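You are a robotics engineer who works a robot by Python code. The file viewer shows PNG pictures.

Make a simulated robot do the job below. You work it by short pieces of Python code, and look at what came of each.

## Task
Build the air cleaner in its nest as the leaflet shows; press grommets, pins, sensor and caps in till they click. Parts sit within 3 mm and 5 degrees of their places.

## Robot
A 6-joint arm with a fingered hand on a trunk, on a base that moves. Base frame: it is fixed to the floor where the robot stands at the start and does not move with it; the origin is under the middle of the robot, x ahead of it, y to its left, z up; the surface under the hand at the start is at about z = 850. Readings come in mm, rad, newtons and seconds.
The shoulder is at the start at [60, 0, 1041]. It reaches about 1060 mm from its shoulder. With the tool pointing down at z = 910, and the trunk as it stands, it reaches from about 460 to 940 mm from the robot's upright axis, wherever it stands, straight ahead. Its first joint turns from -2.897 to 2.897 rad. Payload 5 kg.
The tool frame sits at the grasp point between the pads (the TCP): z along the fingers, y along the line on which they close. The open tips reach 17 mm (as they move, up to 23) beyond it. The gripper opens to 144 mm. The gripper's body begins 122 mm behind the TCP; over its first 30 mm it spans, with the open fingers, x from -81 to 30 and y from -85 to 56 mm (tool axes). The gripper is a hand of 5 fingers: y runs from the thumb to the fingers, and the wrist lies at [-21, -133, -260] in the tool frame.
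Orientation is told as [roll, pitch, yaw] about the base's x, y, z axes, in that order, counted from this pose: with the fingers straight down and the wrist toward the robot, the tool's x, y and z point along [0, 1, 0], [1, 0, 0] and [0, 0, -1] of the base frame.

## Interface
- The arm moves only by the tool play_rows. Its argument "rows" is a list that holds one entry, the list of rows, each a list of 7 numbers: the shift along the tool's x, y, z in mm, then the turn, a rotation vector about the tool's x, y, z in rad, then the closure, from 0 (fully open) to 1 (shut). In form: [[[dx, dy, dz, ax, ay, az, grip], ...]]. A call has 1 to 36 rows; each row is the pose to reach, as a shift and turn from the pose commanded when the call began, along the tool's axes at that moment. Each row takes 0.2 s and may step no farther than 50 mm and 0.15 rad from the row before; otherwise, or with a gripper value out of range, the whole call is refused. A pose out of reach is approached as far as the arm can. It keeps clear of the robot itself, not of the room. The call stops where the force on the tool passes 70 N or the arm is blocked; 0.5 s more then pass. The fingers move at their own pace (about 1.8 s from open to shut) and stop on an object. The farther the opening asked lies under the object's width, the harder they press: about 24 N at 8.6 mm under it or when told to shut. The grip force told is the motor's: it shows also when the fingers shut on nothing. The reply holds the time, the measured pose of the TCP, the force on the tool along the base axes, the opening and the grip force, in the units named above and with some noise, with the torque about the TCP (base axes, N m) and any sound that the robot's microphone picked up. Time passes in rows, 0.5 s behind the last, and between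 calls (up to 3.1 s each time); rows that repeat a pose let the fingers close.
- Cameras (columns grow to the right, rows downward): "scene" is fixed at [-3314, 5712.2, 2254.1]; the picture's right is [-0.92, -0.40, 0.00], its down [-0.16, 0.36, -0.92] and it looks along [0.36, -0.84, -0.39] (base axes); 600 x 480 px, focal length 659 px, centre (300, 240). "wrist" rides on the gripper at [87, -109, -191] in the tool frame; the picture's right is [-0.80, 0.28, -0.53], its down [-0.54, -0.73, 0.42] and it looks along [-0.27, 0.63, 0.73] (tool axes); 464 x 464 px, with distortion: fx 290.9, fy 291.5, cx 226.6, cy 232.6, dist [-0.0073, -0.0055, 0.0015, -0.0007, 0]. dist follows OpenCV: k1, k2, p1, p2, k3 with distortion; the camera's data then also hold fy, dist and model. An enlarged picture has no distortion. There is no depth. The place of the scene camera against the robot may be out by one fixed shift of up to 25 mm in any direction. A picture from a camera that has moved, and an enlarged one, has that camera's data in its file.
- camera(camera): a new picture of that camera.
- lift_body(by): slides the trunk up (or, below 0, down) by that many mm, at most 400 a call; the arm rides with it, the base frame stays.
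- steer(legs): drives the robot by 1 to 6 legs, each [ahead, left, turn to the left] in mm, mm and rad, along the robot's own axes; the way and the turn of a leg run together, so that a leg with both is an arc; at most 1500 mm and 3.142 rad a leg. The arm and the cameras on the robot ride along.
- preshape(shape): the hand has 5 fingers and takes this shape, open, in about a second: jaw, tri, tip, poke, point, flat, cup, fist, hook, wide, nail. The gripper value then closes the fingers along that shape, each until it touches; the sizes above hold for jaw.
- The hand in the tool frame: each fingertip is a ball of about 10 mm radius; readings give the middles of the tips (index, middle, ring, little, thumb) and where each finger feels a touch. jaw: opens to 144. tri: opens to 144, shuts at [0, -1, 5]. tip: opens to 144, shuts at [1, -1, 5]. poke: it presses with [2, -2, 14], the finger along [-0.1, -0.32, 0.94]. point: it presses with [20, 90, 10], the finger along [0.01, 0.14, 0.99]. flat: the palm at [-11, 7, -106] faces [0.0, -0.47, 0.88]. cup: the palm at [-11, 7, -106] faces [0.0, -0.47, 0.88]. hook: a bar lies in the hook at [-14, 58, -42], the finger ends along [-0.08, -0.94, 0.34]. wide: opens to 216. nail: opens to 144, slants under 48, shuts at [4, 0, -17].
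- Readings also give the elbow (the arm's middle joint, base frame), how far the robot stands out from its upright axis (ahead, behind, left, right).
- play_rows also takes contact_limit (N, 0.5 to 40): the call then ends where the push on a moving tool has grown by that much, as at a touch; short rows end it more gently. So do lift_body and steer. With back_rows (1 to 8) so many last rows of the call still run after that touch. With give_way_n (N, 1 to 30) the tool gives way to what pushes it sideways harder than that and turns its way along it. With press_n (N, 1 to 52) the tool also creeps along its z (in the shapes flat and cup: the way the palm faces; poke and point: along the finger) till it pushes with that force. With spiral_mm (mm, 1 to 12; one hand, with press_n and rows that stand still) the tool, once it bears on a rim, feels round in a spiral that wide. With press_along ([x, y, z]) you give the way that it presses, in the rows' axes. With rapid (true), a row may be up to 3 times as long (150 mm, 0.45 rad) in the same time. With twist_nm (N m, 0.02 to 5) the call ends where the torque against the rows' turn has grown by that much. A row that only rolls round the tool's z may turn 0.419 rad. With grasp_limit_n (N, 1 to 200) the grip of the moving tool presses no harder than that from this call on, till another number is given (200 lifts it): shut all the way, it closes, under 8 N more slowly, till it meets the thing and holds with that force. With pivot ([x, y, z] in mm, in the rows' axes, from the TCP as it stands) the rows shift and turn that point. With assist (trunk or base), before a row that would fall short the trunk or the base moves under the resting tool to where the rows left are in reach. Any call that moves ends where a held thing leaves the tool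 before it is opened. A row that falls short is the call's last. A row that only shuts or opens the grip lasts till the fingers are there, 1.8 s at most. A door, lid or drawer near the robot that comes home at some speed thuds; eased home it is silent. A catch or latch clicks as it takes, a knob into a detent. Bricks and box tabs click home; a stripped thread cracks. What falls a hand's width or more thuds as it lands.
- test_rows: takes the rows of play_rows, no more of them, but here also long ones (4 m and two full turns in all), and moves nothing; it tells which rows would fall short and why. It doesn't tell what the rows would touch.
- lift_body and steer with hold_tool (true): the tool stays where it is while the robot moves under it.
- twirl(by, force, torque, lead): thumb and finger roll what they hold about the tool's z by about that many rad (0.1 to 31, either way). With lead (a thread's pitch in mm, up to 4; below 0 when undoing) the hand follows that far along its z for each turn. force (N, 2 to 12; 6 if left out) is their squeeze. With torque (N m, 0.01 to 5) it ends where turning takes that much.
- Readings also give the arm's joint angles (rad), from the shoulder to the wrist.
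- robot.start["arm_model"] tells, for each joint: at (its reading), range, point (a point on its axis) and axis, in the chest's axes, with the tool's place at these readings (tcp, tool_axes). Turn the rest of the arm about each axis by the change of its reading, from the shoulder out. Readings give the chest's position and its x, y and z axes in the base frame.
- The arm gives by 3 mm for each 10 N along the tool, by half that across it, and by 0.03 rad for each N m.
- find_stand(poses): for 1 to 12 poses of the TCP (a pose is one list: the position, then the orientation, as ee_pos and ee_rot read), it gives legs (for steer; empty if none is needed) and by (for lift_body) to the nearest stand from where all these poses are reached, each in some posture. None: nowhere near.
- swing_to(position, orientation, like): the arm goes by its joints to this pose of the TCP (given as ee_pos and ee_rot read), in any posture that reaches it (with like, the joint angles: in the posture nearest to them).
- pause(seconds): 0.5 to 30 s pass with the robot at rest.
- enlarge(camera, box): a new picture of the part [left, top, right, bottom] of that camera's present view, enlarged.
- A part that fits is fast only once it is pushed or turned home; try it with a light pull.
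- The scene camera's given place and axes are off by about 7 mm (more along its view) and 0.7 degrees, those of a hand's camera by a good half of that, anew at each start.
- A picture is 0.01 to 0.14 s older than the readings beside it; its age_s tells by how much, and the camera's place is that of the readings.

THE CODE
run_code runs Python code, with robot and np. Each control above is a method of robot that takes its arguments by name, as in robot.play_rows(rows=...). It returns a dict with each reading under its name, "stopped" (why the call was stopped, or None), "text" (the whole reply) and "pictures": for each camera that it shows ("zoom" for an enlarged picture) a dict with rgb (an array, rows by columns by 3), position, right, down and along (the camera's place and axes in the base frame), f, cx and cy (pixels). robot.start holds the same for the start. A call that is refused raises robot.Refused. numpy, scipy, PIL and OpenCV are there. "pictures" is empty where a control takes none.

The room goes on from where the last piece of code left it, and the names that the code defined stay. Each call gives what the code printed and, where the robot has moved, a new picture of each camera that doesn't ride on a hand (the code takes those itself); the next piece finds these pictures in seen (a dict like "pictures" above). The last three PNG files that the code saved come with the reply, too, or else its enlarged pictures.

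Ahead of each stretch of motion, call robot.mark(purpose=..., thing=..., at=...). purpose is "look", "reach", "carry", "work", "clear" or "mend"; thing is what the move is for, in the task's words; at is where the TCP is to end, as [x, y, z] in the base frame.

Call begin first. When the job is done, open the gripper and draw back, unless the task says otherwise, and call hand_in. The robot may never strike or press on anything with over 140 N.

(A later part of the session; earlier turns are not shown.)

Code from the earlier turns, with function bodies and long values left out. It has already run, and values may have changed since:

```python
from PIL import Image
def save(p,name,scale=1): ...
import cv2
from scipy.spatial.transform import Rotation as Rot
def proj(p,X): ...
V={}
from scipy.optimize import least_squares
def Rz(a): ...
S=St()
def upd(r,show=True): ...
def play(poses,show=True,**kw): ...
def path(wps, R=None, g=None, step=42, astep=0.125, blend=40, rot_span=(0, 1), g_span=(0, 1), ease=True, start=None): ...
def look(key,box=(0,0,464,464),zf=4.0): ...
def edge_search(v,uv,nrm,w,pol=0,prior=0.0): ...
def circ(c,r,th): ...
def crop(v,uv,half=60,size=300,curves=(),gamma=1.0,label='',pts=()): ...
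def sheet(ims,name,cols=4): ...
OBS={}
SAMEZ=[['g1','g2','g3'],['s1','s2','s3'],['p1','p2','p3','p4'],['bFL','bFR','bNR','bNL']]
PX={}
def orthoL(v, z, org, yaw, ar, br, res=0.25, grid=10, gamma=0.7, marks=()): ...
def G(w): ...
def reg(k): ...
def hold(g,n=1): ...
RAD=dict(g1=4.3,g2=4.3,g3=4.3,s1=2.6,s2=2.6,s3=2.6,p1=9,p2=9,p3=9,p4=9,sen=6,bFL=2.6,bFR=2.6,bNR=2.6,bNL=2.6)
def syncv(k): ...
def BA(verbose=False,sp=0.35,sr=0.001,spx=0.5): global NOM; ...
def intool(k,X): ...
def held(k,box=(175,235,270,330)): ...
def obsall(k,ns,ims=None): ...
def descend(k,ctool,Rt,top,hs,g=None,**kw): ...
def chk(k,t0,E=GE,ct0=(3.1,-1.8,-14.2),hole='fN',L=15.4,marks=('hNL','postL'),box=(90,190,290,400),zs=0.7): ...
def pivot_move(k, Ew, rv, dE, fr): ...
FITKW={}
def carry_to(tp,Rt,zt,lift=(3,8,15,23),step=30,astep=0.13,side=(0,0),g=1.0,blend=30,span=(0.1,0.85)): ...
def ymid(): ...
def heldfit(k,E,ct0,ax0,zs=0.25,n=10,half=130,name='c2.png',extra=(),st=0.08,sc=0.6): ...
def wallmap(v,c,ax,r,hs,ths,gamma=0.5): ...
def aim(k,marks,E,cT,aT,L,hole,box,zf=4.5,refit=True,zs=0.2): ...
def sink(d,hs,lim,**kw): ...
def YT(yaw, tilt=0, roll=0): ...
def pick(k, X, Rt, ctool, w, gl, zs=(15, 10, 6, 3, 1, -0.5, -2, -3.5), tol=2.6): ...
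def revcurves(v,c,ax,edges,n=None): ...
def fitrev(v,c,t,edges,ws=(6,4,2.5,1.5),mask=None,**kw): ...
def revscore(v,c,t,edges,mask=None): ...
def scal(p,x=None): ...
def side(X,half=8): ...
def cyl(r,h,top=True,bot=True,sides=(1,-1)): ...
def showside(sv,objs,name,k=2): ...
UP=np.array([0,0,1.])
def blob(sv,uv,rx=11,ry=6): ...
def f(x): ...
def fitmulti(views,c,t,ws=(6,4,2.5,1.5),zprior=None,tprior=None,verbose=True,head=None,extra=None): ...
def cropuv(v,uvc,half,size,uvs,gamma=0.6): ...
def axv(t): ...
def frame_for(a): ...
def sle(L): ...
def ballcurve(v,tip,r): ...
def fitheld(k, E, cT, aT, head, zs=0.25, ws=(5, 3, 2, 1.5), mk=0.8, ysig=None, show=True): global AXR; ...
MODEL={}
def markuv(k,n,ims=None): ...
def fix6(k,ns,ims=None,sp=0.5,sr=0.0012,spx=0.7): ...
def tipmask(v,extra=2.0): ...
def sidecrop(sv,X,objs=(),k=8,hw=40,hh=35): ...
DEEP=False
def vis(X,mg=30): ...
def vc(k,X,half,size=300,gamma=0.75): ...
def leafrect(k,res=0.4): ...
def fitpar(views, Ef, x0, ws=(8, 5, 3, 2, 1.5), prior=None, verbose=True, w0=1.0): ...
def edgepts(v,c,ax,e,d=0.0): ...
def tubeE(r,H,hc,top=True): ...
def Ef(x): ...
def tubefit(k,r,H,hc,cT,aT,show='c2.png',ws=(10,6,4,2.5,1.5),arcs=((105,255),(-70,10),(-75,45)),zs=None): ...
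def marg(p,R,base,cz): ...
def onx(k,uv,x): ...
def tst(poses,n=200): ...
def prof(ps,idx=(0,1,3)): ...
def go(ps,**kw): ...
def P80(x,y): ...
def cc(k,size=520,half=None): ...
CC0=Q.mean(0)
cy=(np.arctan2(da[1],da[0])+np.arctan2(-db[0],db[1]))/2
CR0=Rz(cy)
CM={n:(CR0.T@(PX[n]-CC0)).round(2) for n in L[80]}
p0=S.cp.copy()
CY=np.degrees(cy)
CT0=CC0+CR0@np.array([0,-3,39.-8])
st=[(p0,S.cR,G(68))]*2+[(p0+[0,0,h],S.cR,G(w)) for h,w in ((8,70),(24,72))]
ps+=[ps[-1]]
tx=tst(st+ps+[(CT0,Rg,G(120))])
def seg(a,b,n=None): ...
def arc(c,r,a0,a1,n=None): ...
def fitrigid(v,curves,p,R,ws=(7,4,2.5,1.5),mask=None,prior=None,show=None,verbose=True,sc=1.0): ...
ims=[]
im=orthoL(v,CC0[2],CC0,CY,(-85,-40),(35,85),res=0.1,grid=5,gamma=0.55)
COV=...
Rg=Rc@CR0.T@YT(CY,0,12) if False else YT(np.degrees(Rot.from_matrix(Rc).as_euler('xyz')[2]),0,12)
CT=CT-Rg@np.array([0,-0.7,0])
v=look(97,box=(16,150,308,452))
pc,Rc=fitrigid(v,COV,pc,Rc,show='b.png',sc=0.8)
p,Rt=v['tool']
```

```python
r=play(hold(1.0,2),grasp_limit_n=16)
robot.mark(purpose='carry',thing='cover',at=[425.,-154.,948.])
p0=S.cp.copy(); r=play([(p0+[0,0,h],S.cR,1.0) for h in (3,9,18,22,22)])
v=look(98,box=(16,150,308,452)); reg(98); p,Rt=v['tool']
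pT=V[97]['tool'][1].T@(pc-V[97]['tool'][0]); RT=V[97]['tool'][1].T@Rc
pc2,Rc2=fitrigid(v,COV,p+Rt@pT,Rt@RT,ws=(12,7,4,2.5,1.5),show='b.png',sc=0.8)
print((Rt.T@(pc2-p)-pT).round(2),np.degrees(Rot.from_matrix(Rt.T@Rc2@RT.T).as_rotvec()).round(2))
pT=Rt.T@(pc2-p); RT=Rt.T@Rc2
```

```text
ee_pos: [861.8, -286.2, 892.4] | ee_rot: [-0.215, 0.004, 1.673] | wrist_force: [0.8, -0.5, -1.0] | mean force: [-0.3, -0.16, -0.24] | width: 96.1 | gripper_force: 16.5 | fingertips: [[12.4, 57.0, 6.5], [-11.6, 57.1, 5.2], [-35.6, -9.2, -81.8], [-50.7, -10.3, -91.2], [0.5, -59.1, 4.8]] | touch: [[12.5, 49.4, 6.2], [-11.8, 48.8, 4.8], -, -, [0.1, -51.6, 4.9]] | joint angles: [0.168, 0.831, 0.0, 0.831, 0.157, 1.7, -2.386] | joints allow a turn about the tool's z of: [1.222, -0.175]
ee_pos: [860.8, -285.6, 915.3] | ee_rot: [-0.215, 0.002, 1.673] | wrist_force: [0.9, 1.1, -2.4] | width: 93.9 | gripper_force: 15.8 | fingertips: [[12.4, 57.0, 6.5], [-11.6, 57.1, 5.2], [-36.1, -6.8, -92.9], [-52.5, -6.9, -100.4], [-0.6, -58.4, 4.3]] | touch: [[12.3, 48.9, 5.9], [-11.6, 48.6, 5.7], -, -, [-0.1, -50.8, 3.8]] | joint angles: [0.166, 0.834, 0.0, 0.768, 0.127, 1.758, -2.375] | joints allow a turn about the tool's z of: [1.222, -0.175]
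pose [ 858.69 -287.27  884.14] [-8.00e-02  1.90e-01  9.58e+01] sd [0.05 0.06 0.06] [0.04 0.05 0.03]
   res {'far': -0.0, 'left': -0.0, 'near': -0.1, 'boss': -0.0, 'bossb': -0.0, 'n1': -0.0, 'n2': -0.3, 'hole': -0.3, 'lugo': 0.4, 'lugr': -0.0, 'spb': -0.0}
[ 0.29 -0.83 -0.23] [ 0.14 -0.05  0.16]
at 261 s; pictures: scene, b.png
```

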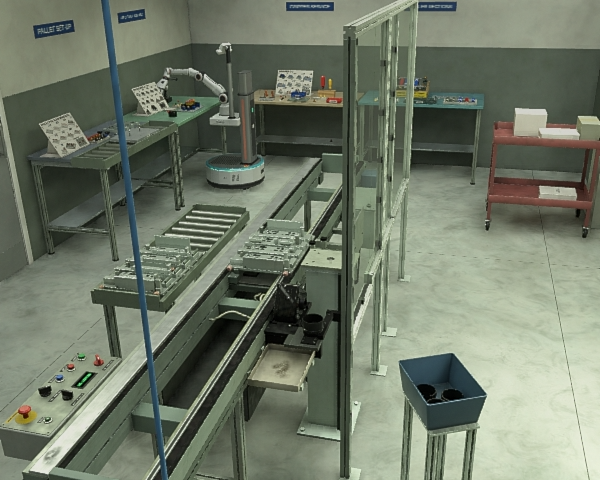

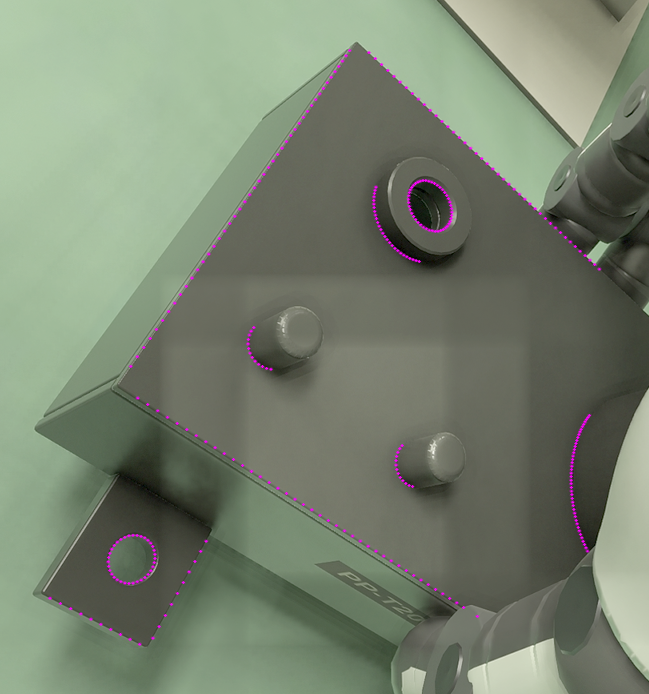

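```python
Q=np.array([PX[n] for n in ('hFL','hFR','hNL','hNR')]); HC=Q.mean(0)
da=(Q[0]+Q[1]-Q[2]-Q[3])/2; db=(Q[0]+Q[2]-Q[1]-Q[3])/2; hy=(np.arctan2(da[1],da[0])+np.arctan2(-db[0],db[1]))/2; HR=Rz(hy); print(HC,np.degrees(hy),Q[:,2])
Rt=HR@RT.T; tp=np.r_[HC[:2],968.]-Rt@pT
syncv(98); p0=S.cp.copy()
ps=path([p0+[-25,0,62],np.array([600,-225,1002.]),tp],R=Rt,step=38,astep=0.11,blend=70,rot_span=(0.15,0.88)); ps+=[ps[-1]]
print(len(ps),tst(ps+[(tp-[0,0,51],Rt,1.)],400))
r=go(ps)
v=look(99,box=(0,120,328,464)); reg(99); Image.fromarray((255*(v['rgb']/255.)**0.7).astype(np.uint8)).resize((984,1032)).save('a.png')
```

```text
[ 425.44265385 -151.11647031  910.95078245] 7.763965208807506 [910.77892242 910.99514202 911.12051548 910.90854986]
21 every row is in reach
ee_pos: [423.2, -154.6, 999.9] | ee_rot: [-0.21, 0.001, 0.14] | wrist_force: [0.1, 0.0, -1.5] | width: 93.7 | gripper_force: 16.6 | fingertips: [[12.4, 57.0, 6.5], [-11.6, 57.1, 5.2], [-36.1, -6.8, -92.9], [-52.5, -6.9, -100.4], [-0.6, -58.4, 4.3]] | touch: [[11.6, 49.1, 6.3], [-11.4, 49.0, 5.1], -, -, [0.3, -50.5, 3.5]] | joint angles: [-0.913, -0.45, 0.0, 2.157, -1.075, 1.442, 0.586] | joints allow a turn about the tool's z of: [1.745, -2.618]
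21 rows; off [-3.6 -0.1  1. ]
at 267 s; pictures: scene, a.png
```

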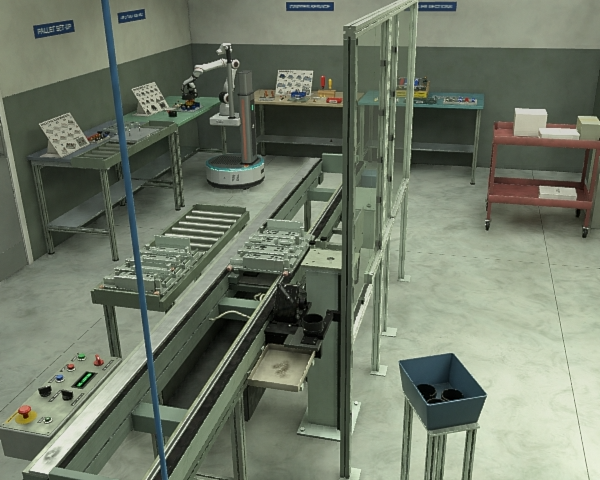

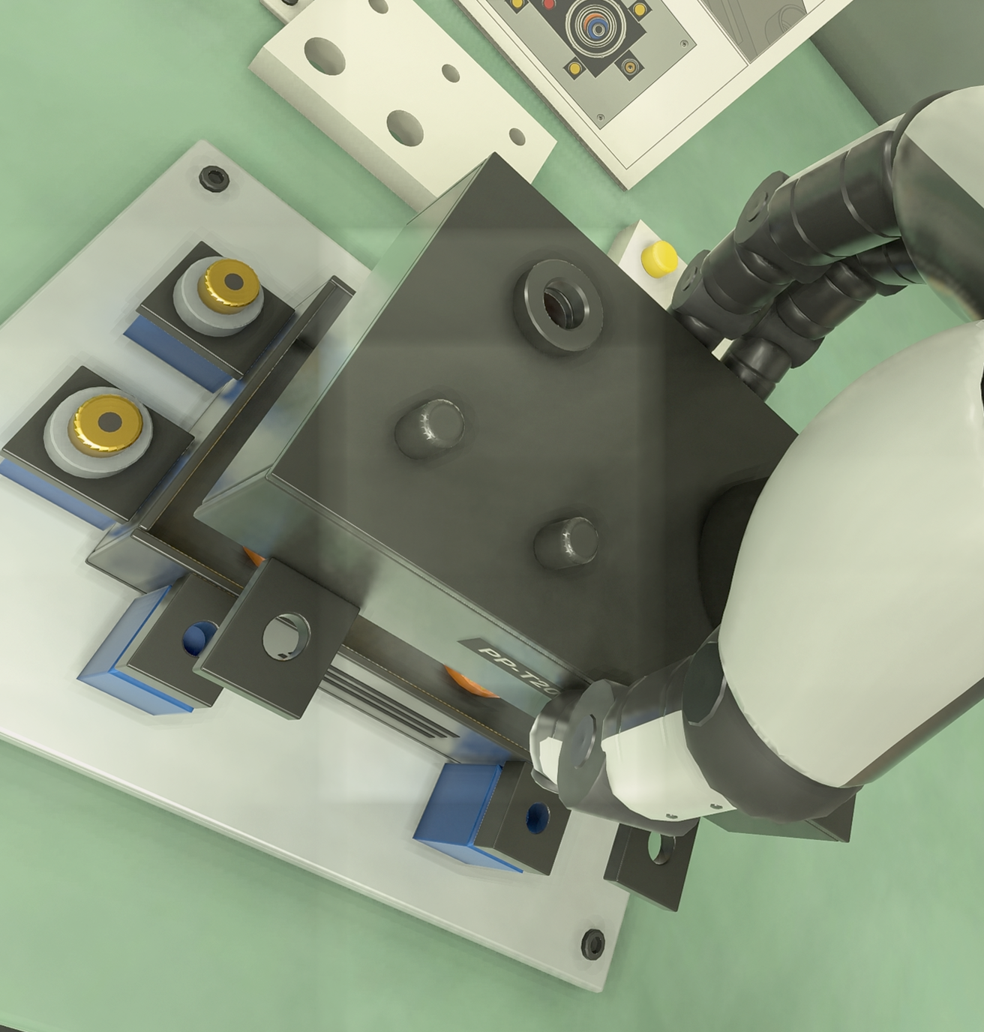

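```python
PX['SN']=np.array([383.6,-44.5,908.5]); PX['SF']=np.array([437.3,-37.2,908.5]); RAD['SN']=RAD['SF']=2.68; FITKW['SN']=FITKW['SF']=dict(pol=1,ws=(7,3,2))
fix6(83,['hFL','hNL','t1','t2','t3','u1'],sp=1.5,sr=0.003); fix6(94,['hNL','t1','t2','t3','u1'],sp=1,sr=0.002); fix6(95,['hNL','hFL','t3'],sp=1,sr=0.002)
fix6(99,['hNR','t1','t2','u2'],sp=1.5,sr=0.002)
ims=[]
L={83:['SN','SF','bFL'],94:['SN','SF','bFL','bNR','hNL','hFL','hNR','t1','t2','t3'],95:['SN','SF','bFL','hNL','hFL','hNR','t1','t2','t3'],99:['SN','SF','bFL','bNR','hNR','t1','t2','u2']}
for k,ns in L.items():
    for n in ns: OBS[k,n]=markuv(k,n,ims)
sheet(ims,'a.png',10)
BA(sp=0.6,sr=0.0015); print({n:PX[n].round(2).tolist() for n in ('SN','SF','bFL','bNR','hFL','hFR','hNL','hNR')})
Q=np.array([PX[n] for n in ('hFL','hFR','hNL','hNR')]); HC=Q.mean(0)
da=(Q[0]+Q[1]-Q[2]-Q[3])/2; db=(Q[0]+Q[2]-Q[1]-Q[3])/2; hy=(np.arctan2(da[1],da[0])+np.arctan2(-db[0],db[1]))/2; HR=Rz(hy); print(HC,np.degrees(hy))
v=V[99]; p,Rt=v['tool']
COV['holeR']=arc([-63.17,-60.2,0],4.65,100,290)
pc2,Rc2=fitrigid(v,COV,p+Rt@pT,Rt@RT,ws=(10,7,4,2.5,1.5),show='b.png',sc=0.8)
print('cover vs housing',(HR.T@(pc2-HC)).round(2),np.degrees(Rot.from_matrix(HR.T@Rc2).as_rotvec()).round(2))
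```

```text
fix [-1.09  0.34 -0.06] [-0.0008  0.0001  0.0001] px [[0.1, -0.2], [-0.1, 0.1], [0.1, 0.4], [0.0, -0.3], [-0.0, -0.2], [-0.0, 0.2]]
fix [-1.18 -0.46  0.35] [-0.0006 -0.0007 -0.0012] px [[-0.2, 0.3], [0.3, 0.4], [-0.0, -0.7], [-0.0, -0.5], [0.1, 0.3]]
fix [-0.7   0.25  0.37] [ 0.     -0.0001  0.0002] px [[0.0, 0.1], [-0.0, -0.2], [0.0, -0.0]]
fix [ 0.08 -0.18  0.56] [ 0.0002 -0.0007 -0.0007] px [[-0.1, 0.1], [0.0, 0.3], [0.2, -0.3], [-0.1, -0.1]]
mount [-0.14 -3.78 -2.38] [-0.0058 -0.0011  0.0063] sd [0.26 0.3  0.43] rms px 0.5 TC [ 0.7 -1.1  0.1 -0.5  1.1] last view [ 0.04 -0.14  0.55] [ 0.0001 -0.0006 -0.0008]
 bad [((83, 'bFL'), [-3.1, 4.5]), ((94, 'bFL'), [-2.1, 5.3]), ((94, 'bNR'), [-4.1, -0.9])]
{'SN': [383.08, -44.55, 909.02], 'SF': [437.31, -37.26, 908.78], 'bFL': [487.17, -4.09, 864.29], 'bNR': [362.25, -298.21, 864.43], 'hFL': [480.05, -83.09, 910.72], 'hFR': [496.0, -202.07, 910.97], 'hNL': [354.84, -100.13, 911.14], 'hNR': [371.0, -219.31, 910.83]}
[ 425.47259662 -151.14840369  910.91630043] 7.739828027071634
pose [ 422.1  -152.55  969.43] [0.02 0.   7.98] sd [0.05 0.04 0.05] [0.04 0.05 0.03]
   res {'far': 0.0, 'left': 0.3, 'near': 0.3, 'boss': -0.2, 'bossb': -0.3, 'n1': 0.7, 'n2': 0.5, 'hole': -0.3, 'lugo': 0.0, 'lugr': 0.3, 'spb': -0.2, 'holeR': -0.2}
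cover vs housing [-3.53 -0.93 58.52] [0.02 0.   0.24]
at 267 s; pictures: a.png, b.png
```

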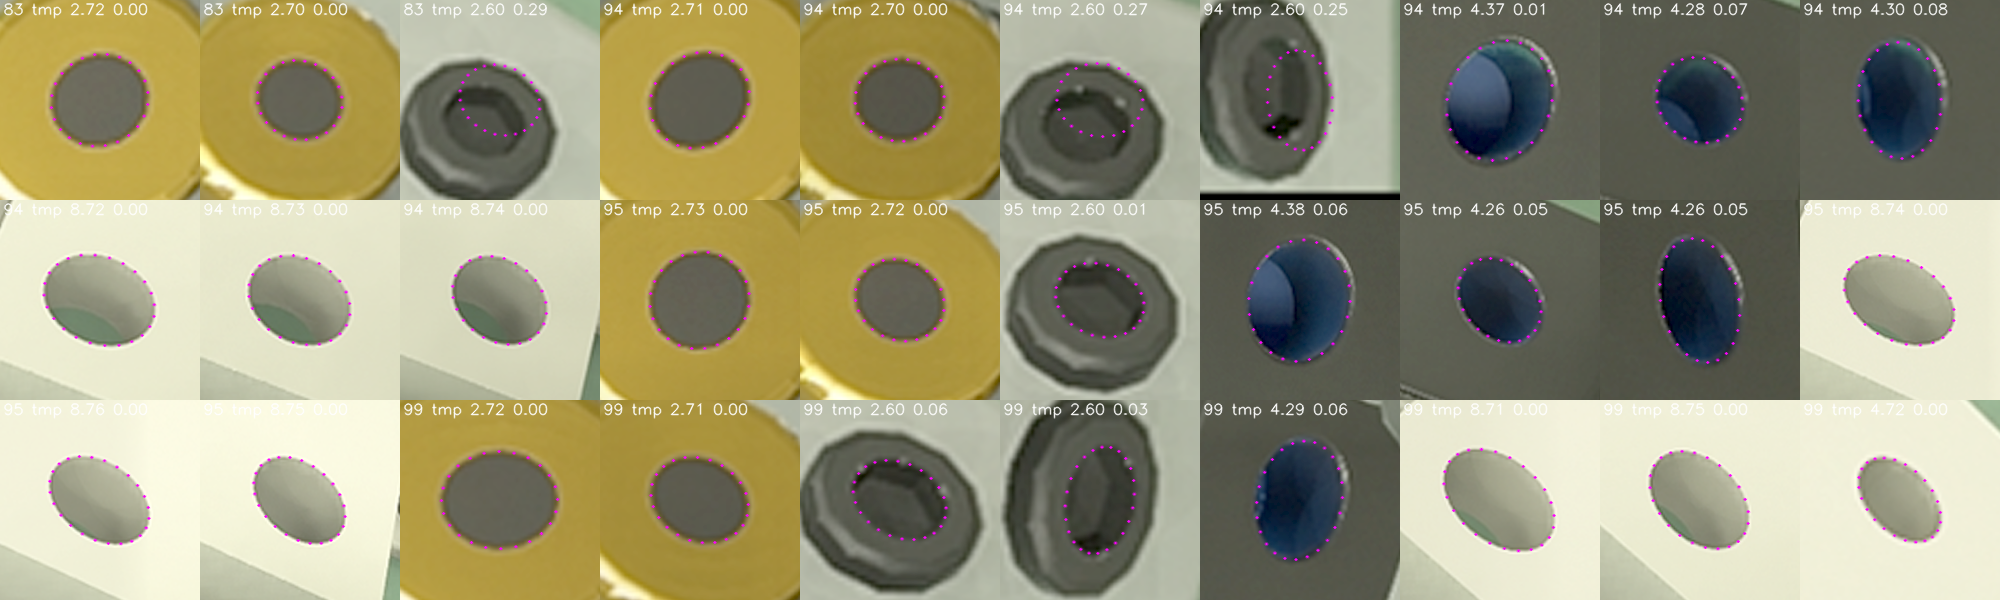

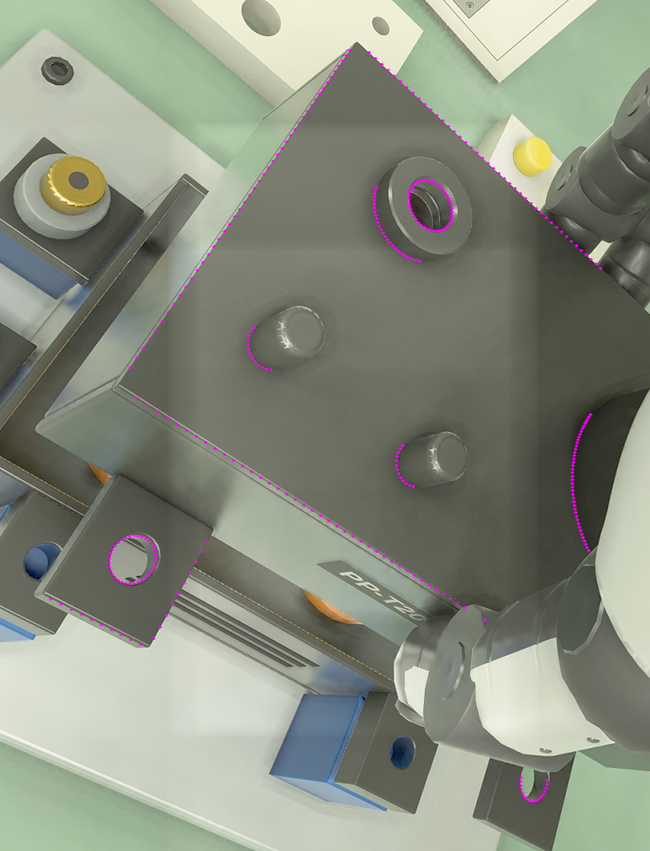

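```python
for o in ((83,'bFL'),(94,'bFL'),(94,'bNR')): OBS.pop(o)
BA(sp=0.6,sr=0.0015)
for n in ('bFL','bNR','bNL','bFR'): FITKW[n]=dict(ws=(4,2.5,2))
Q=np.array([PX[n] for n in ('hFL','hFR','hNL','hNR')]); HC=Q.mean(0)
da=(Q[0]+Q[1]-Q[2]-Q[3])/2; db=(Q[0]+Q[2]-Q[1]-Q[3])/2; hy=(np.arctan2(da[1],da[0])+np.arctan2(-db[0],db[1]))/2; HR=Rz(hy); print(HC,np.degrees(hy))
def covpose(k,show='b.png',ws=(8,5,3,2,1.5)):
    global pT,RT
    v=V[k]; p,Rt=v['tool']; a,b=fitrigid(v,COV,p+Rt@pT,Rt@RT,ws=ws,show=show,sc=0.8)
    pT=Rt.T@(a-p); RT=Rt.T@b
    print('cover vs housing',(HR.T@(a-HC)).round(2),np.degrees(Rot.from_matrix(HR.T@b).as_rotvec()).round(2)); return a,b
covpose(99,None)
r=descend(99,pT,HR@RT.T,np.r_[HC[:2],917.2],(46,34,22,14,10,9,9))
v=look(100,box=(0,120,328,464)); reg(100); ims=[]; fix6(100,['SN','SF','t1','t2'],ims,sp=1,sr=0.002)
a,b=covpose(100)
```

```text
mount [-0.11 -3.8  -2.4 ] [-0.0059 -0.0012  0.0063] sd [0.26 0.3  0.43] rms px 0.15 TC [ 0.7 -1.2  0.1 -0.5  1.1] last view [ 0.06 -0.2   0.5 ] [ 0.0004 -0.0007 -0.0008]
[ 425.46683604 -151.14306977  911.00851946] 7.735667525351384
pose [ 422.13 -152.59  969.4 ] [ 0.04 -0.01  7.98] sd [0.05 0.04 0.05] [0.04 0.05 0.03]
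   res {'far': 0.0, 'left': 0.3, 'near': 0.2, 'boss': -0.2, 'bossb': -0.3, 'n1': 0.5, 'n2': 0.5, 'hole': -0.3, 'lugo': 0.0, 'lugr': 0.2, 'spb': 0.0, 'holeR': -0.2}
cover vs housing [-3.5  -0.98 58.39] [ 0.04 -0.01  0.25]
ee_pos: [427.9, -155.5, 958.4] | ee_rot: [-0.21, 0.001, 0.14] | wrist_force: [-0.2, -0.4, -2.7] | width: 93.7 | gripper_force: 15.7 | fingertips: [[12.4, 57.0, 6.5], [-11.6, 57.1, 5.2], [-36.1, -6.8, -92.9], [-52.5, -6.9, -100.4], [-0.6, -58.4, 4.3]] | touch: [[11.8, 49.1, 6.4], [-12.3, 48.5, 4.9], -, -, [-0.1, -51.4, 3.9]] | joint angles: [-0.904, -0.426, 0.0, 2.246, -1.061, 1.325, 0.696] | joints allow a turn about the tool's z of: [3.316, -2.618]
from seat [ 0.88 -0.93 10.21]
fix [-0.37  0.15 -0.24] [-0.0002 -0.0002 -0.0007] px [[-0.0, -0.1], [-0.1, 0.1], [0.1, -0.0], [0.0, 0.0]]
pose [ 426.36 -151.3   926.29] [-0.07  0.07  7.97] sd [0.05 0.04 0.05] [0.04 0.05 0.03]
   res {'far': 0.0, 'left': 0.3, 'near': 0.5, 'boss': -0.2, 'bossb': -0.0, 'n1': 0.5, 'n2': 0.3, 'hole': -0.2, 'lugo': 0.2, 'lugr': 0.0, 'spb': -0.0, 'holeR': 0.0}
cover vs housing [ 0.86 -0.27 15.28] [-0.07  0.07  0.24]
at 268 s; pictures: scene, b.png
```

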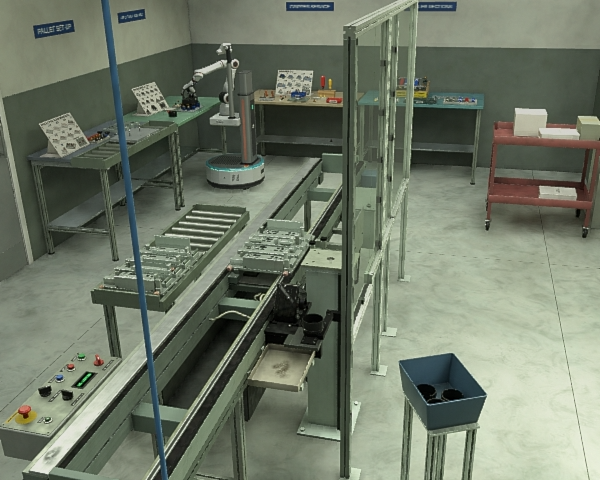

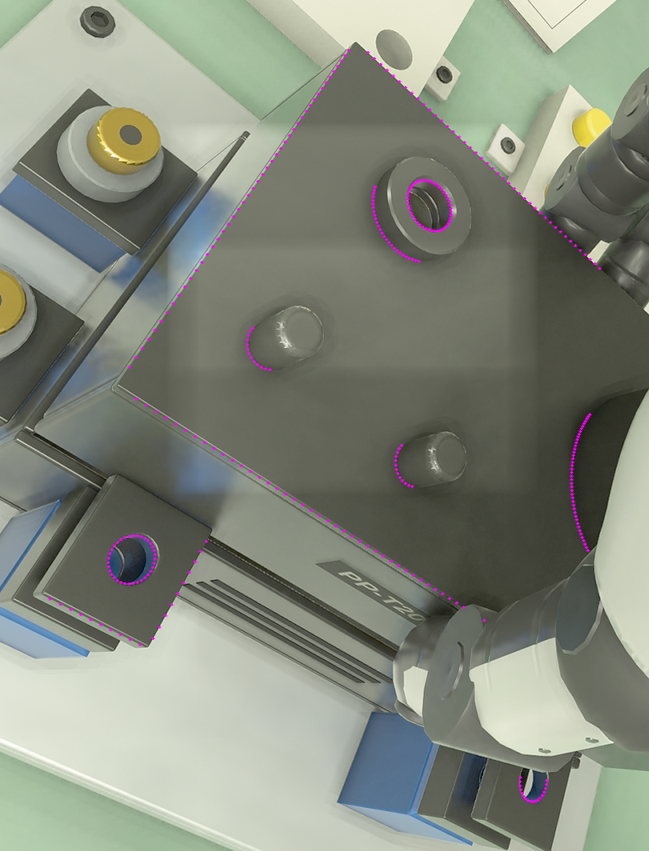

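```python
d=a-HC; D=Rz(np.radians(-0.2)); p0=S.cp.copy(); Rn=D@S.cR
r=play([(p0+[-d[0]*0.9,-d[1]*0.9,-h],Rn,1.0) for h in (0.7,2,3.5,5,7,8.5,10,11.5)],contact_limit=5)
v=look(101,box=(0,120,328,464)); reg(101); ims=[]; fix6(101,['SN','SF','t1','t2'],ims,sp=1,sr=0.002)
a,b=covpose(101)
```

```text
ee_pos: [427.4, -153.9, 947.6] | ee_rot: [-0.212, -0.002, 0.131] | wrist_force: [-0.1, 0.4, -0.3] | width: 93.8 | gripper_force: 16.2 | fingertips: [[12.0, 55.9, 6.6], [-12.1, 56.5, 4.7], [-36.1, -6.8, -92.9], [-52.5, -6.9, -100.4], [-0.6, -58.4, 4.3]] | touch: [[12.4, 48.9, 6.2], [-12.0, 48.9, 5.1], -, -, [0.2, -51.0, 4.3]] | joint angles: [-0.909, -0.419, 0.0, 2.264, -1.066, 1.311, 0.731] | joints allow a turn about the tool's z of: [3.316, -2.618] | stopped in row 8: the force on the tool changed by as much as was asked; the commanded pose now lies on the row's line, as far along as the tool got
fix [-0.01  0.03  0.08] [0.0001 0.     0.0004] px [[0.0, 0.1], [-0.0, -0.1], [-0.1, -0.0], [0.0, -0.0]]
pose [ 425.51 -151.14  916.86] [-0.07  0.01  7.72] sd [0.05 0.04 0.05] [0.04 0.05 0.03]
   res {'far': 0.0, 'left': 0.3, 'near': 0.5, 'boss': -0.3, 'bossb': -0.2, 'n1': 0.5, 'n2': 0.5, 'hole': -0.0, 'lugo': -0.0, 'lugr': 0.0, 'spb': -0.2, 'holeR': -0.0}
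cover vs housing [ 0.05 -0.    5.85] [-0.07  0.01 -0.02]
at 270 s; pictures: scene, b.png
```

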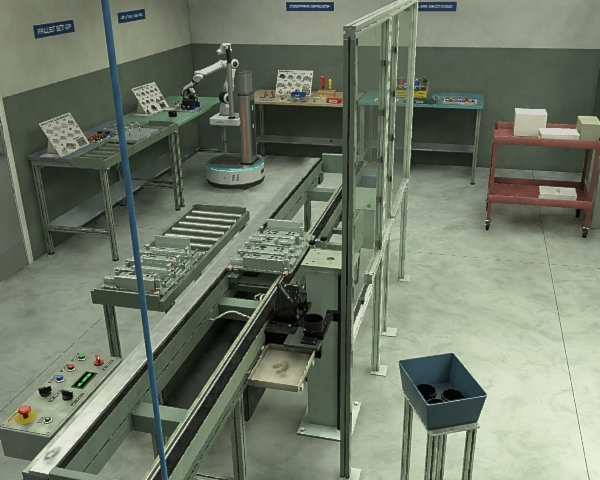

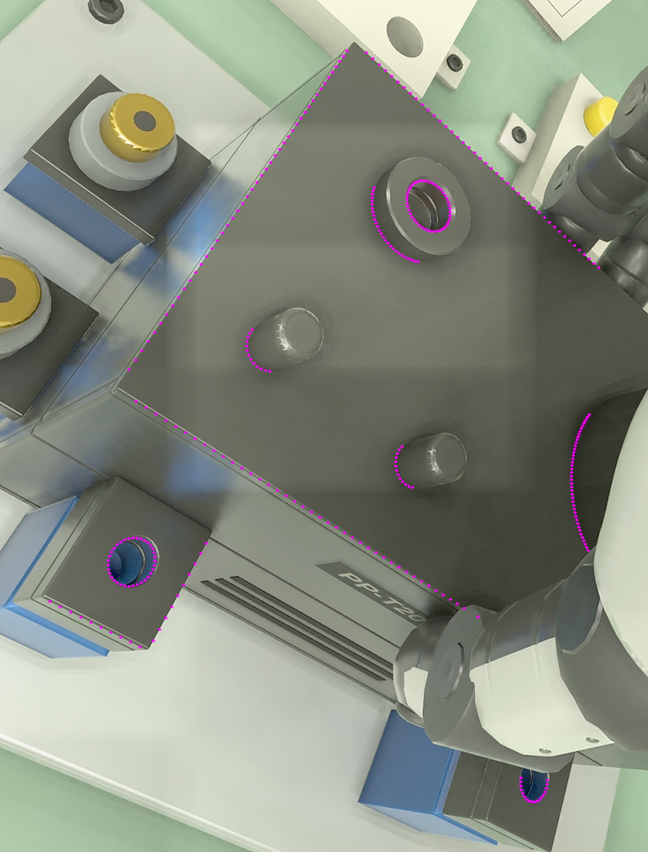

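```python
CP=a.copy(); CRp=b.copy()
ks=[88,89,77,66]
fix6(66,['hNR','hFR']); fix6(89,['hNR','hFR'],sp=1,sr=0.002)
def pinE(r,h): return [('C',r,-1,100,135,8),('C',r,-1,225,260,8),('C',r-0.9,0,150,210,10),('C',r,-h,-70,70,24)]
ims=[]
for n in ('p1','p2','p3','p4'):
    vs=[k for k in (88,89,87,77,66,78) if (k,n) not in ((77,'p4'),(78,'p4'),(78,'p3'),(66,'p1'),(77,'p3'),(89,'p1'))]
    x=fitpar([(V[k],None) for k in vs],lambda x:[(x[:3],UP,pinE(x[3],x[4]))],[*PX[n],9,10],ws=(6,4,2.5,1.5))
    for k,u in list(zip(vs,fitpar.used))[:3]: ims.append(cropuv(V[k],proj(V[k],x[:3]-[0,0,5])[0],55,220,u))
    PX[n]=x[:3]
vs=[88,87,77,66,78]
def senE(r,h,rn,hn): return [('C',rn,-0.4,110,250,16),('C',rn,-hn,-70,70,14),('C',r,-hn-0.3,95,130,8),('C',r,-hn-0.3,230,265,8),('C',r,-hn-h,-70,70,24)]
x=fitpar([(V[k],None) for k in vs],lambda x:[(x[:3],UP,senE(*x[3:]))],[*PX['sen'],11,16,6,8],ws=(8,6,4,2.5,1.5)); SEN=x
for k,u in list(zip(vs,fitpar.used))[:3]: ims.append(cropuv(V[k],proj(V[k],x[:3]-[0,0,12])[0],70,220,u))
sheet(ims,'a.png',6)
```

```text
fix [-0.7   0.83 -0.13] [-0.     -0.0002  0.0004] px [[-0.2, 0.2], [-0.2, -0.3]]
fix [-0.09 -0.06 -0.25] [-0.      0.0002  0.0002] px [[0.0, -0.0], [-0.1, 0.1]]
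par [ 633.27 -162.47  879.65    8.8    10.94] med 0.04
par [ 588.83 -168.73  879.3     8.78   10.89] med 0.24
par [ 594.67 -210.33  879.12    8.8    10.86] med 0.24
par [ 600.48 -251.96  879.16    8.77   10.86] med 0.19
par [ 639.08 -204.13  894.07   10.94   15.85    5.97    9.29] med 0.23
at 270 s; pictures: a.png
```

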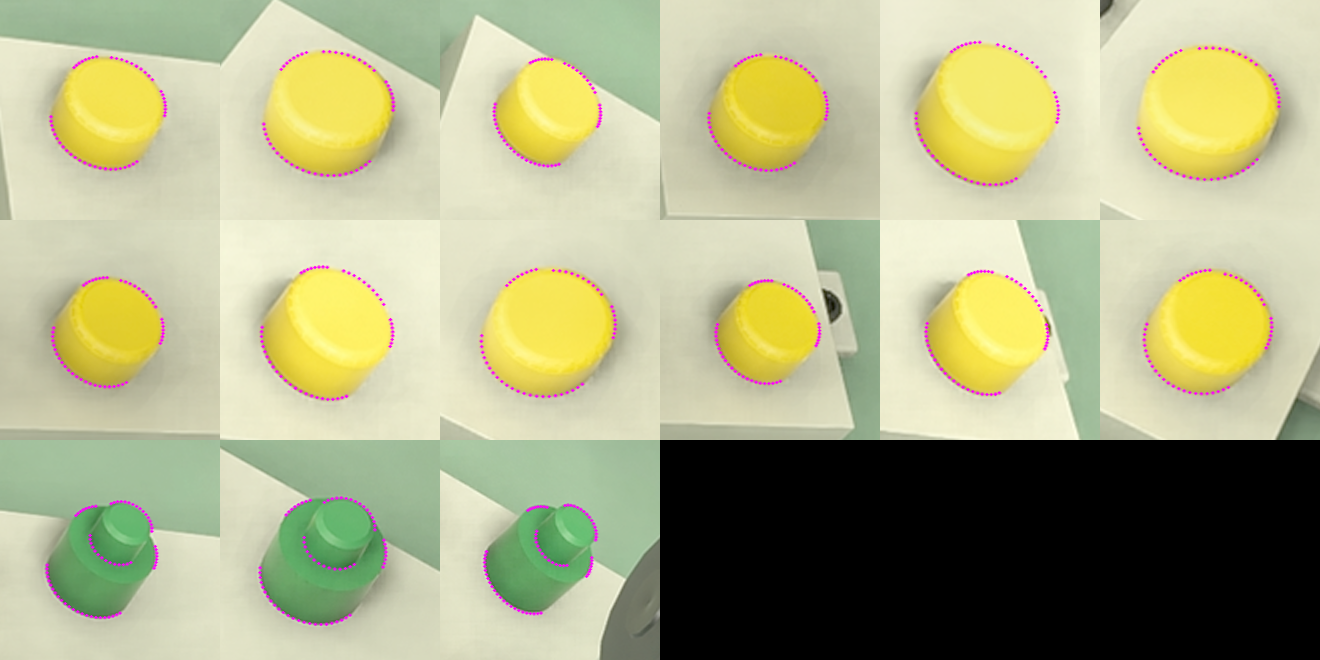

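```python
robot.mark(purpose='clear',thing='cover',at=[427,-154,1010])
syncv(101); p0=S.cp.copy()
st=[(p0,S.cR,G(118))]*2+[(p0+[0,0,h],S.cR,G(w)) for h,w in ((8,122),(26,124))]
Rt=YT(-40,0,12); tp=PX['p4']+[0,0,48]-Rt@np.array([0.5,-0.7,4.4])
ps=path([p0+[4,0,70],np.array([545,-205,1012.]),tp+[-8,6,35],tp],R=Rt,g=G(124),step=42,blend=40,rot_span=(0.2,0.9),start=st[-1])
tx=tst(st+ps); print(len(ps),tx); assert tx.startswith('every')
r=play(st,show=False)
robot.mark(purpose='reach',thing='yellow pin',at=[600,-252,883])
r=go(ps); r=upd(robot.preshape(shape='tip')); S.g=0
v=look(102,box=(36,130,348,462)); reg(102); save(v,'a.png',0.75)
```

```text
11 every row is in reach
ee_pos: [602.0, -252.0, 930.9] | ee_rot: [-0.211, 0.003, -0.696] | wrist_force: [-0.9, -0.3, 0.6] | width: 123.6 | gripper_force: 0.1 | fingertips: [[13.0, 72.3, 6.3], [-12.2, 72.0, 4.3], [-34.4, -10.4, -79.5], [-51.1, -12.5, -87.9], [0.2, -73.6, 3.6]] | joint angles: [-0.459, 0.054, 0.0, 1.857, -1.154, 1.541, 0.984] | joints allow a turn about the tool's z of: [1.222, -2.967]
11 rows; off [ 0.7  0.1 -0.7]
ee_pos: [602.3, -252.2, 930.9] | ee_rot: [-0.211, 0.003, -0.696] | wrist_force: [-0.5, 0.1, 1.1] | width: 143.5 | gripper_force: 0.1 | fingertips: [[0.0, 81.5, 4.1], [-12.9, -4.2, -65.5], [-34.4, -10.4, -79.5], [-51.1, -12.5, -87.9], [0.7, -82.7, 3.5]] | joint angles: [-0.457, 0.056, 0.0, 1.857, -1.154, 1.541, 0.984]
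at 277 s; pictures: scene, a.png
```

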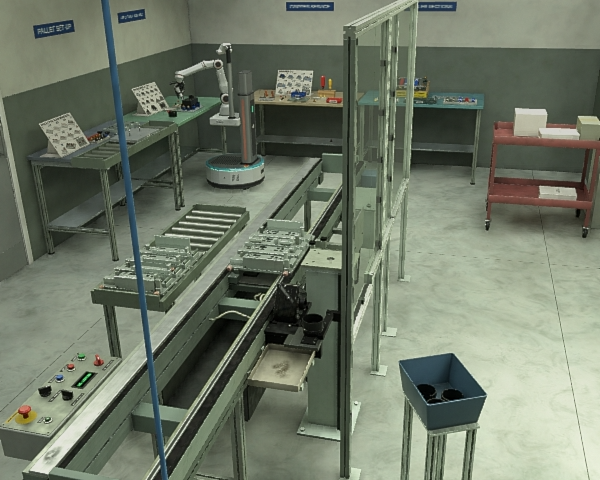

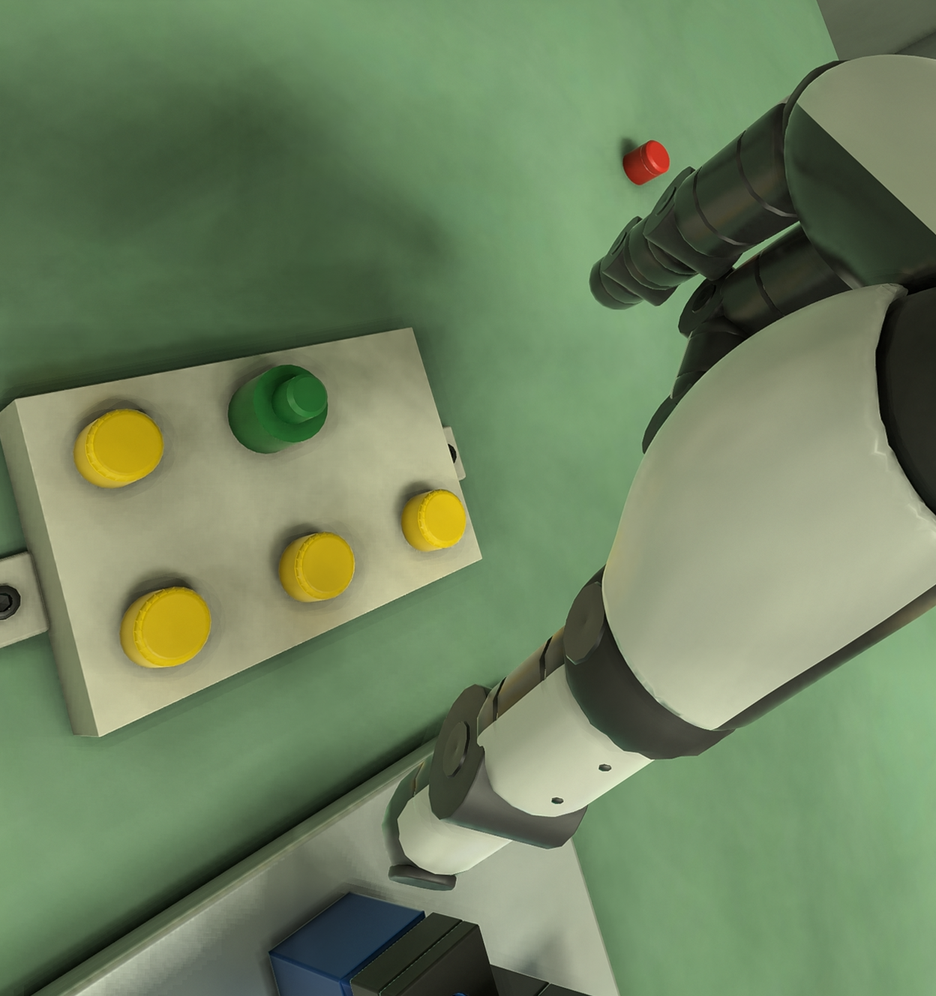

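```python
PH=[(8.9,-1.4,95,135),(8.9,-1.4,225,265),(8.9,-10.9,-70,70),('L',8.9,-2.5,-10,1),('L',8.9,-2.5,-10,-1)]
def pinE(r,h,rt,c): return [('C',r,-c,95,135,8),('C',r,-c,225,265,8),('C',rt,0,160,200,10),('C',r,-h,-70,70,24)]
ims=[]
x=fitpar([(V[102],None)],lambda x:[((x[2*i],x[2*i+1],879.25),UP,pinE(*x[8:])) for i in range(4)],np.r_[np.array([PX[n][:2] for n in ('p1','p2','p3','p4')]).ravel(),8.8,10.9,7.5,1.4],ws=(8,5,3,2,1.5))
PH=[('C',x[8],-x[11],95,135,8),('C',x[8],-x[11],225,265,8),('C',x[10],0,160,200,10),('C',x[8],-x[9],-70,70,24)]
for n in ('p1','p2','p3','p4'): MODEL[n]=PH; PX[n][2]=879.25
MODEL['sen']=senE(*SEN[3:]); PX['sen']=SEN[:3].copy()
for kk in [q for q in OBS if q[1] in ('p1','p2','p3','p4','sen')]: OBS.pop(kk)
def tipmask(v,extra=2.0):
    p,Rt=v['tool']; T=np.array(v['tips']); out=[]; nail=SHAPE=='nail'
    fs=((T[0],np.array([0,30,-8]) if nail else np.array([0,20,-10]),9.3),(T[4],np.array([-1,-33,-8]) if nail else np.array([0,-16,-26]),10.8))
    for t,d,r in (fs[1:] if DEEP else fs):
        for s in np.linspace(-0.03,1,14):
            X=p+Rt@(t+s*d); out.append((proj(v,X)[0],(r+extra*0.5)*v['f']/np.linalg.norm(X-v['position'])))
    return lambda uv: np.any([np.linalg.norm(uv-c,axis=1)<r for c,r in out],0)
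SHAPE='tip'; DEEP=False
fix6(102,['p1','p2','p3','p4','sen'],ims,sp=1,sr=0.002); sheet(ims,'b.png',5)
Rt=YT(-40,0,12); cP=np.array([0.4,-0.7,4.4]); t=PX['p4']+[0,0,-0.6]-Rt@cP; syncv(102); p0=S.cp.copy()
r=play([(np.r_[t[:2],z],Rt,G(w)) for z,w in ((929,128),(927,112),(924,96),(921,80),(917,64),(912,48),(906,36),(902,30),(901,30),(901,30))])
v=look(103,box=(76,180,308,412)); reg(103); save(v,'a.png'); ims=[]
fix6(103,['p2','p3','p4','sen'],ims,sp=1,sr=0.002); print(intool(103,PX['p4']),t)
```

```text
par [ 6.3374e+02 -1.6221e+02  5.8952e+02 -1.6845e+02  5.9533e+02 -2.0985e+02
  6.0118e+02 -2.5131e+02  8.8100e+00  9.4000e+00  8.7000e+00  3.0000e-01] med 0.01
fix [-0.64 -0.06  0.55] [-0.0006  0.0005 -0.    ] px [[-0.0, -0.6], [-0.0, 0.1], [0.4, -0.1], [0.6, 0.1], [-1.0, 0.7]]
ee_pos: [601.0, -251.8, 901.2] | ee_rot: [-0.211, 0.003, -0.696] | wrist_force: [0.3, -0.4, -0.2] | width: 30.8 | gripper_force: 0.1 | fingertips: [[-0.6, 23.2, 6.8], [-12.4, -6.0, -67.7], [-34.4, -10.4, -79.5], [-51.1, -12.5, -87.9], [0.0, -26.9, 4.3]] | joint angles: [-0.459, 0.077, 0.0, 1.911, -1.141, 1.47, 1.063] | joints allow a turn about the tool's z of: [1.571, -2.967]
fix [ 0.   -0.71 -0.14] [-0.001   0.0007  0.0011] px [[0.0, -0.1], [0.4, -0.1], [0.4, -0.2], [-1.0, 0.5]]
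[ 5.13 -0.35 21.36] [ 601.35241454 -252.01202515  883.03701412]
at 279 s; pictures: scene, b.png, a.png
```

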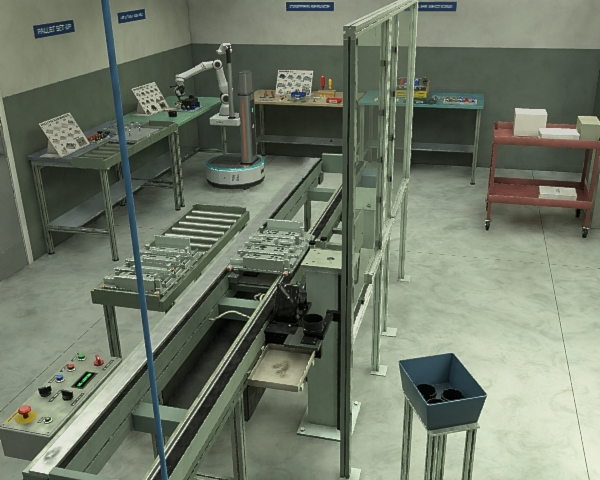

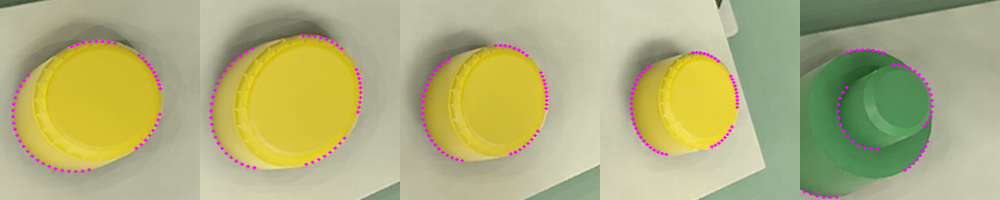

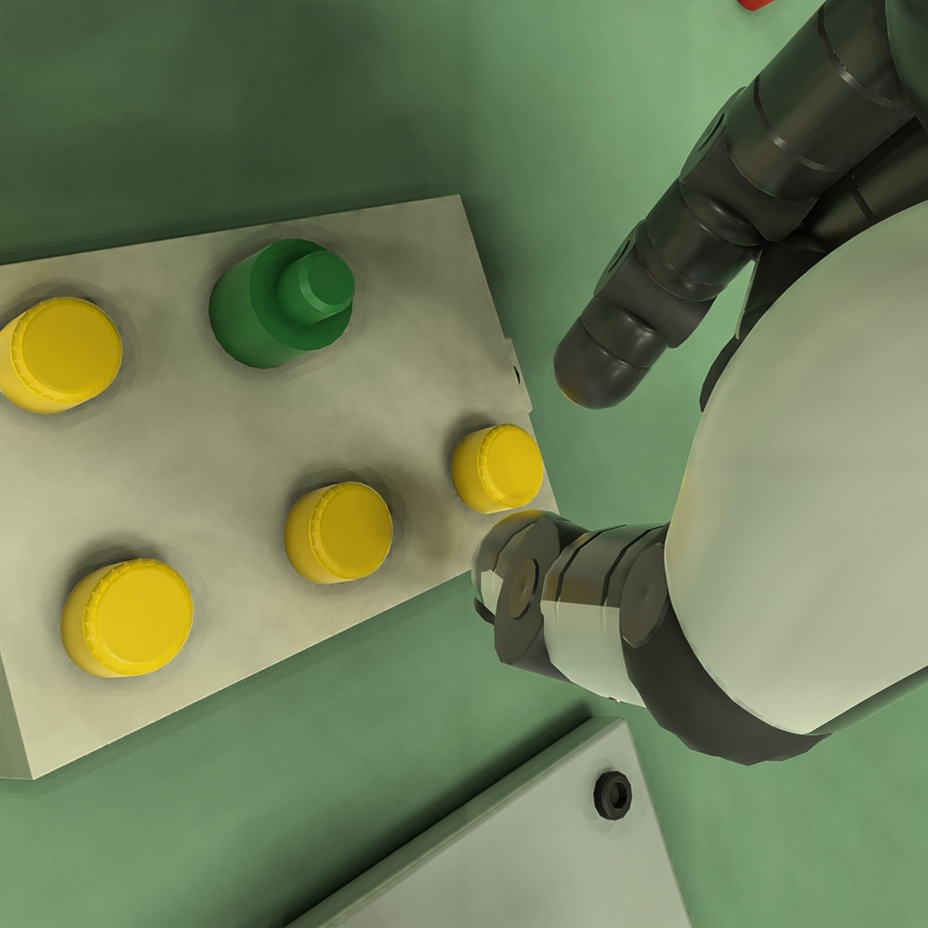

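```python
w=held(104,box=(95,275,185,365)); w.update({k:V[103][k] for k in ('position','right','down','along','tool')})
Image.fromarray(crop(w,proj(w,PX['p2']-[0,0,4])[0],110,660,(),1.6)).save('a.png')
def pinE(r,h,rt,c): return [('C',r,-c,100,130,8),('C',r,-c,230,260,8),('C',r,-c,-60,60,16),('C',rt,0,-60,60,16),('C',r,-h,-70,70,24),('L',r,-2.5,-8.5,1),('L',r,-2.5,-8.5,-1)]
ks=(87,88,89,102,103,104)
x=fitpar([(V[k],None) for k in ks],lambda x:[(x[:3],UP,pinE(*x[3:]))],[*PX['p2'],8.9,10.5,7.6,1.4],ws=(4,3,2,1.5))
sheet([cropuv(V[k],proj(V[k],x[:3]-[0,0,5])[0],18*V[k]['f']/np.linalg.norm(x[:3]-V[k]['position']),330,u,1.3) for k,u in zip(ks,fitpar.used)],'b.png',3)
```

```text
par [ 5.8884e+02 -1.6887e+02  8.7875e+02  8.8300e+00  9.9900e+00  7.2000e+00
  2.0000e-01] med 0.25
at 279 s; pictures: a.png, b.png
```

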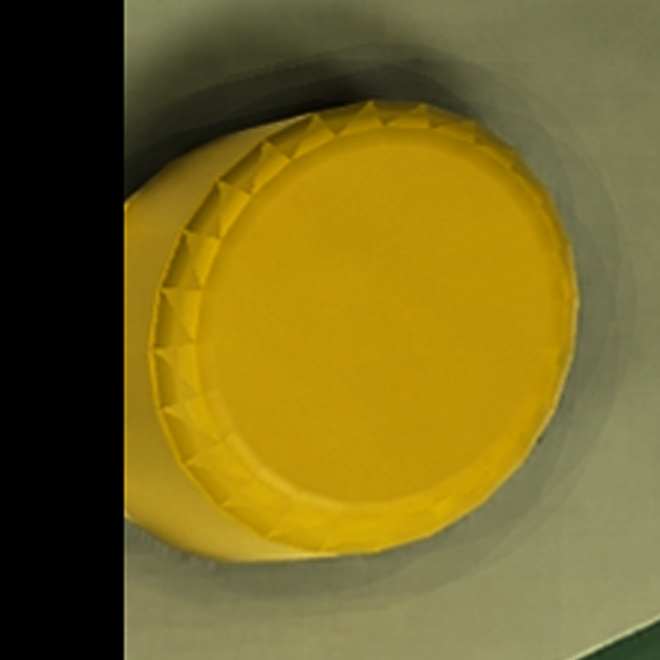

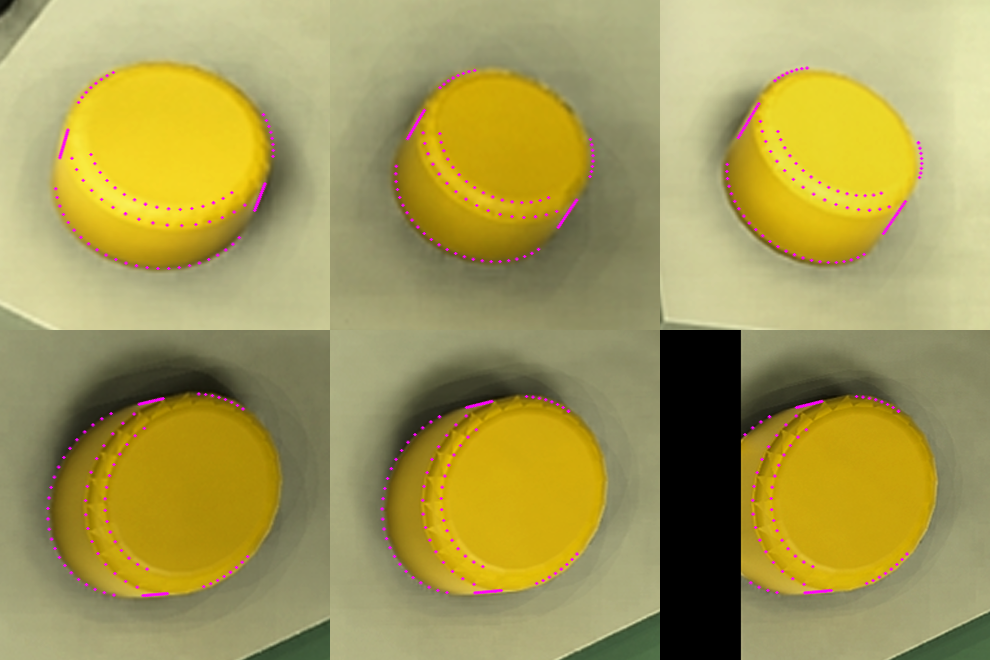

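```python
PH=[('C',8.86,-1.2,95,130,8),('C',8.86,-1.2,230,265,8),('C',8.86,-10.3,-70,70,24),('L',8.86,-2.5,-9,1),('L',8.86,-2.5,-9,-1)]
for n in ('p1','p2','p3','p4'): MODEL[n]=PH; PX[n][2]=878.9
ims=[]
for k,ns in {87:['p1','p2','p3','p4','sen'],88:['p1','p2','p3','p4','sen'],89:['p2','p3','p4'],77:['p1','p2','sen'],102:['p1','p2','p3','p4','sen'],103:['p2','p3','p4','sen']}.items():
    for n in ns: OBS[k,n]=markuv(k,n,ims)
OBS[87,'bFR']=markuv(87,'bFR',ims); OBS[103,'bFR']=markuv(103,'bFR',ims)
sheet(ims,'b.png',9)
SAMEZ.append(['p1','p2','p3','p4'])
BA(sp=0.6,sr=0.0015); print({n:PX[n].round(2).tolist() for n in ('p1','p2','p3','p4','sen','bFR')})
```

```text
mount [-0.2  -3.7  -2.47] [-0.0055 -0.001   0.0064] sd [0.25 0.27 0.42] rms px 0.19 TC [ 0.8 -1.1  0.1 -0.5  1.1] last view [-0.04 -0.2  -0.52] [ 0.0007 -0.0004 -0.0001]
 bad [((1, 'bFR'), [1.6, -1.2])]
{'p1': [633.36, -162.38, 879.0], 'p2': [588.9, -168.61, 878.96], 'p3': [594.69, -210.24, 878.97], 'p4': [600.47, -251.88, 878.99], 'sen': [639.18, -203.98, 893.83], 'bFR': [524.83, -275.62, 864.26]}
at 279 s; pictures: b.png
```

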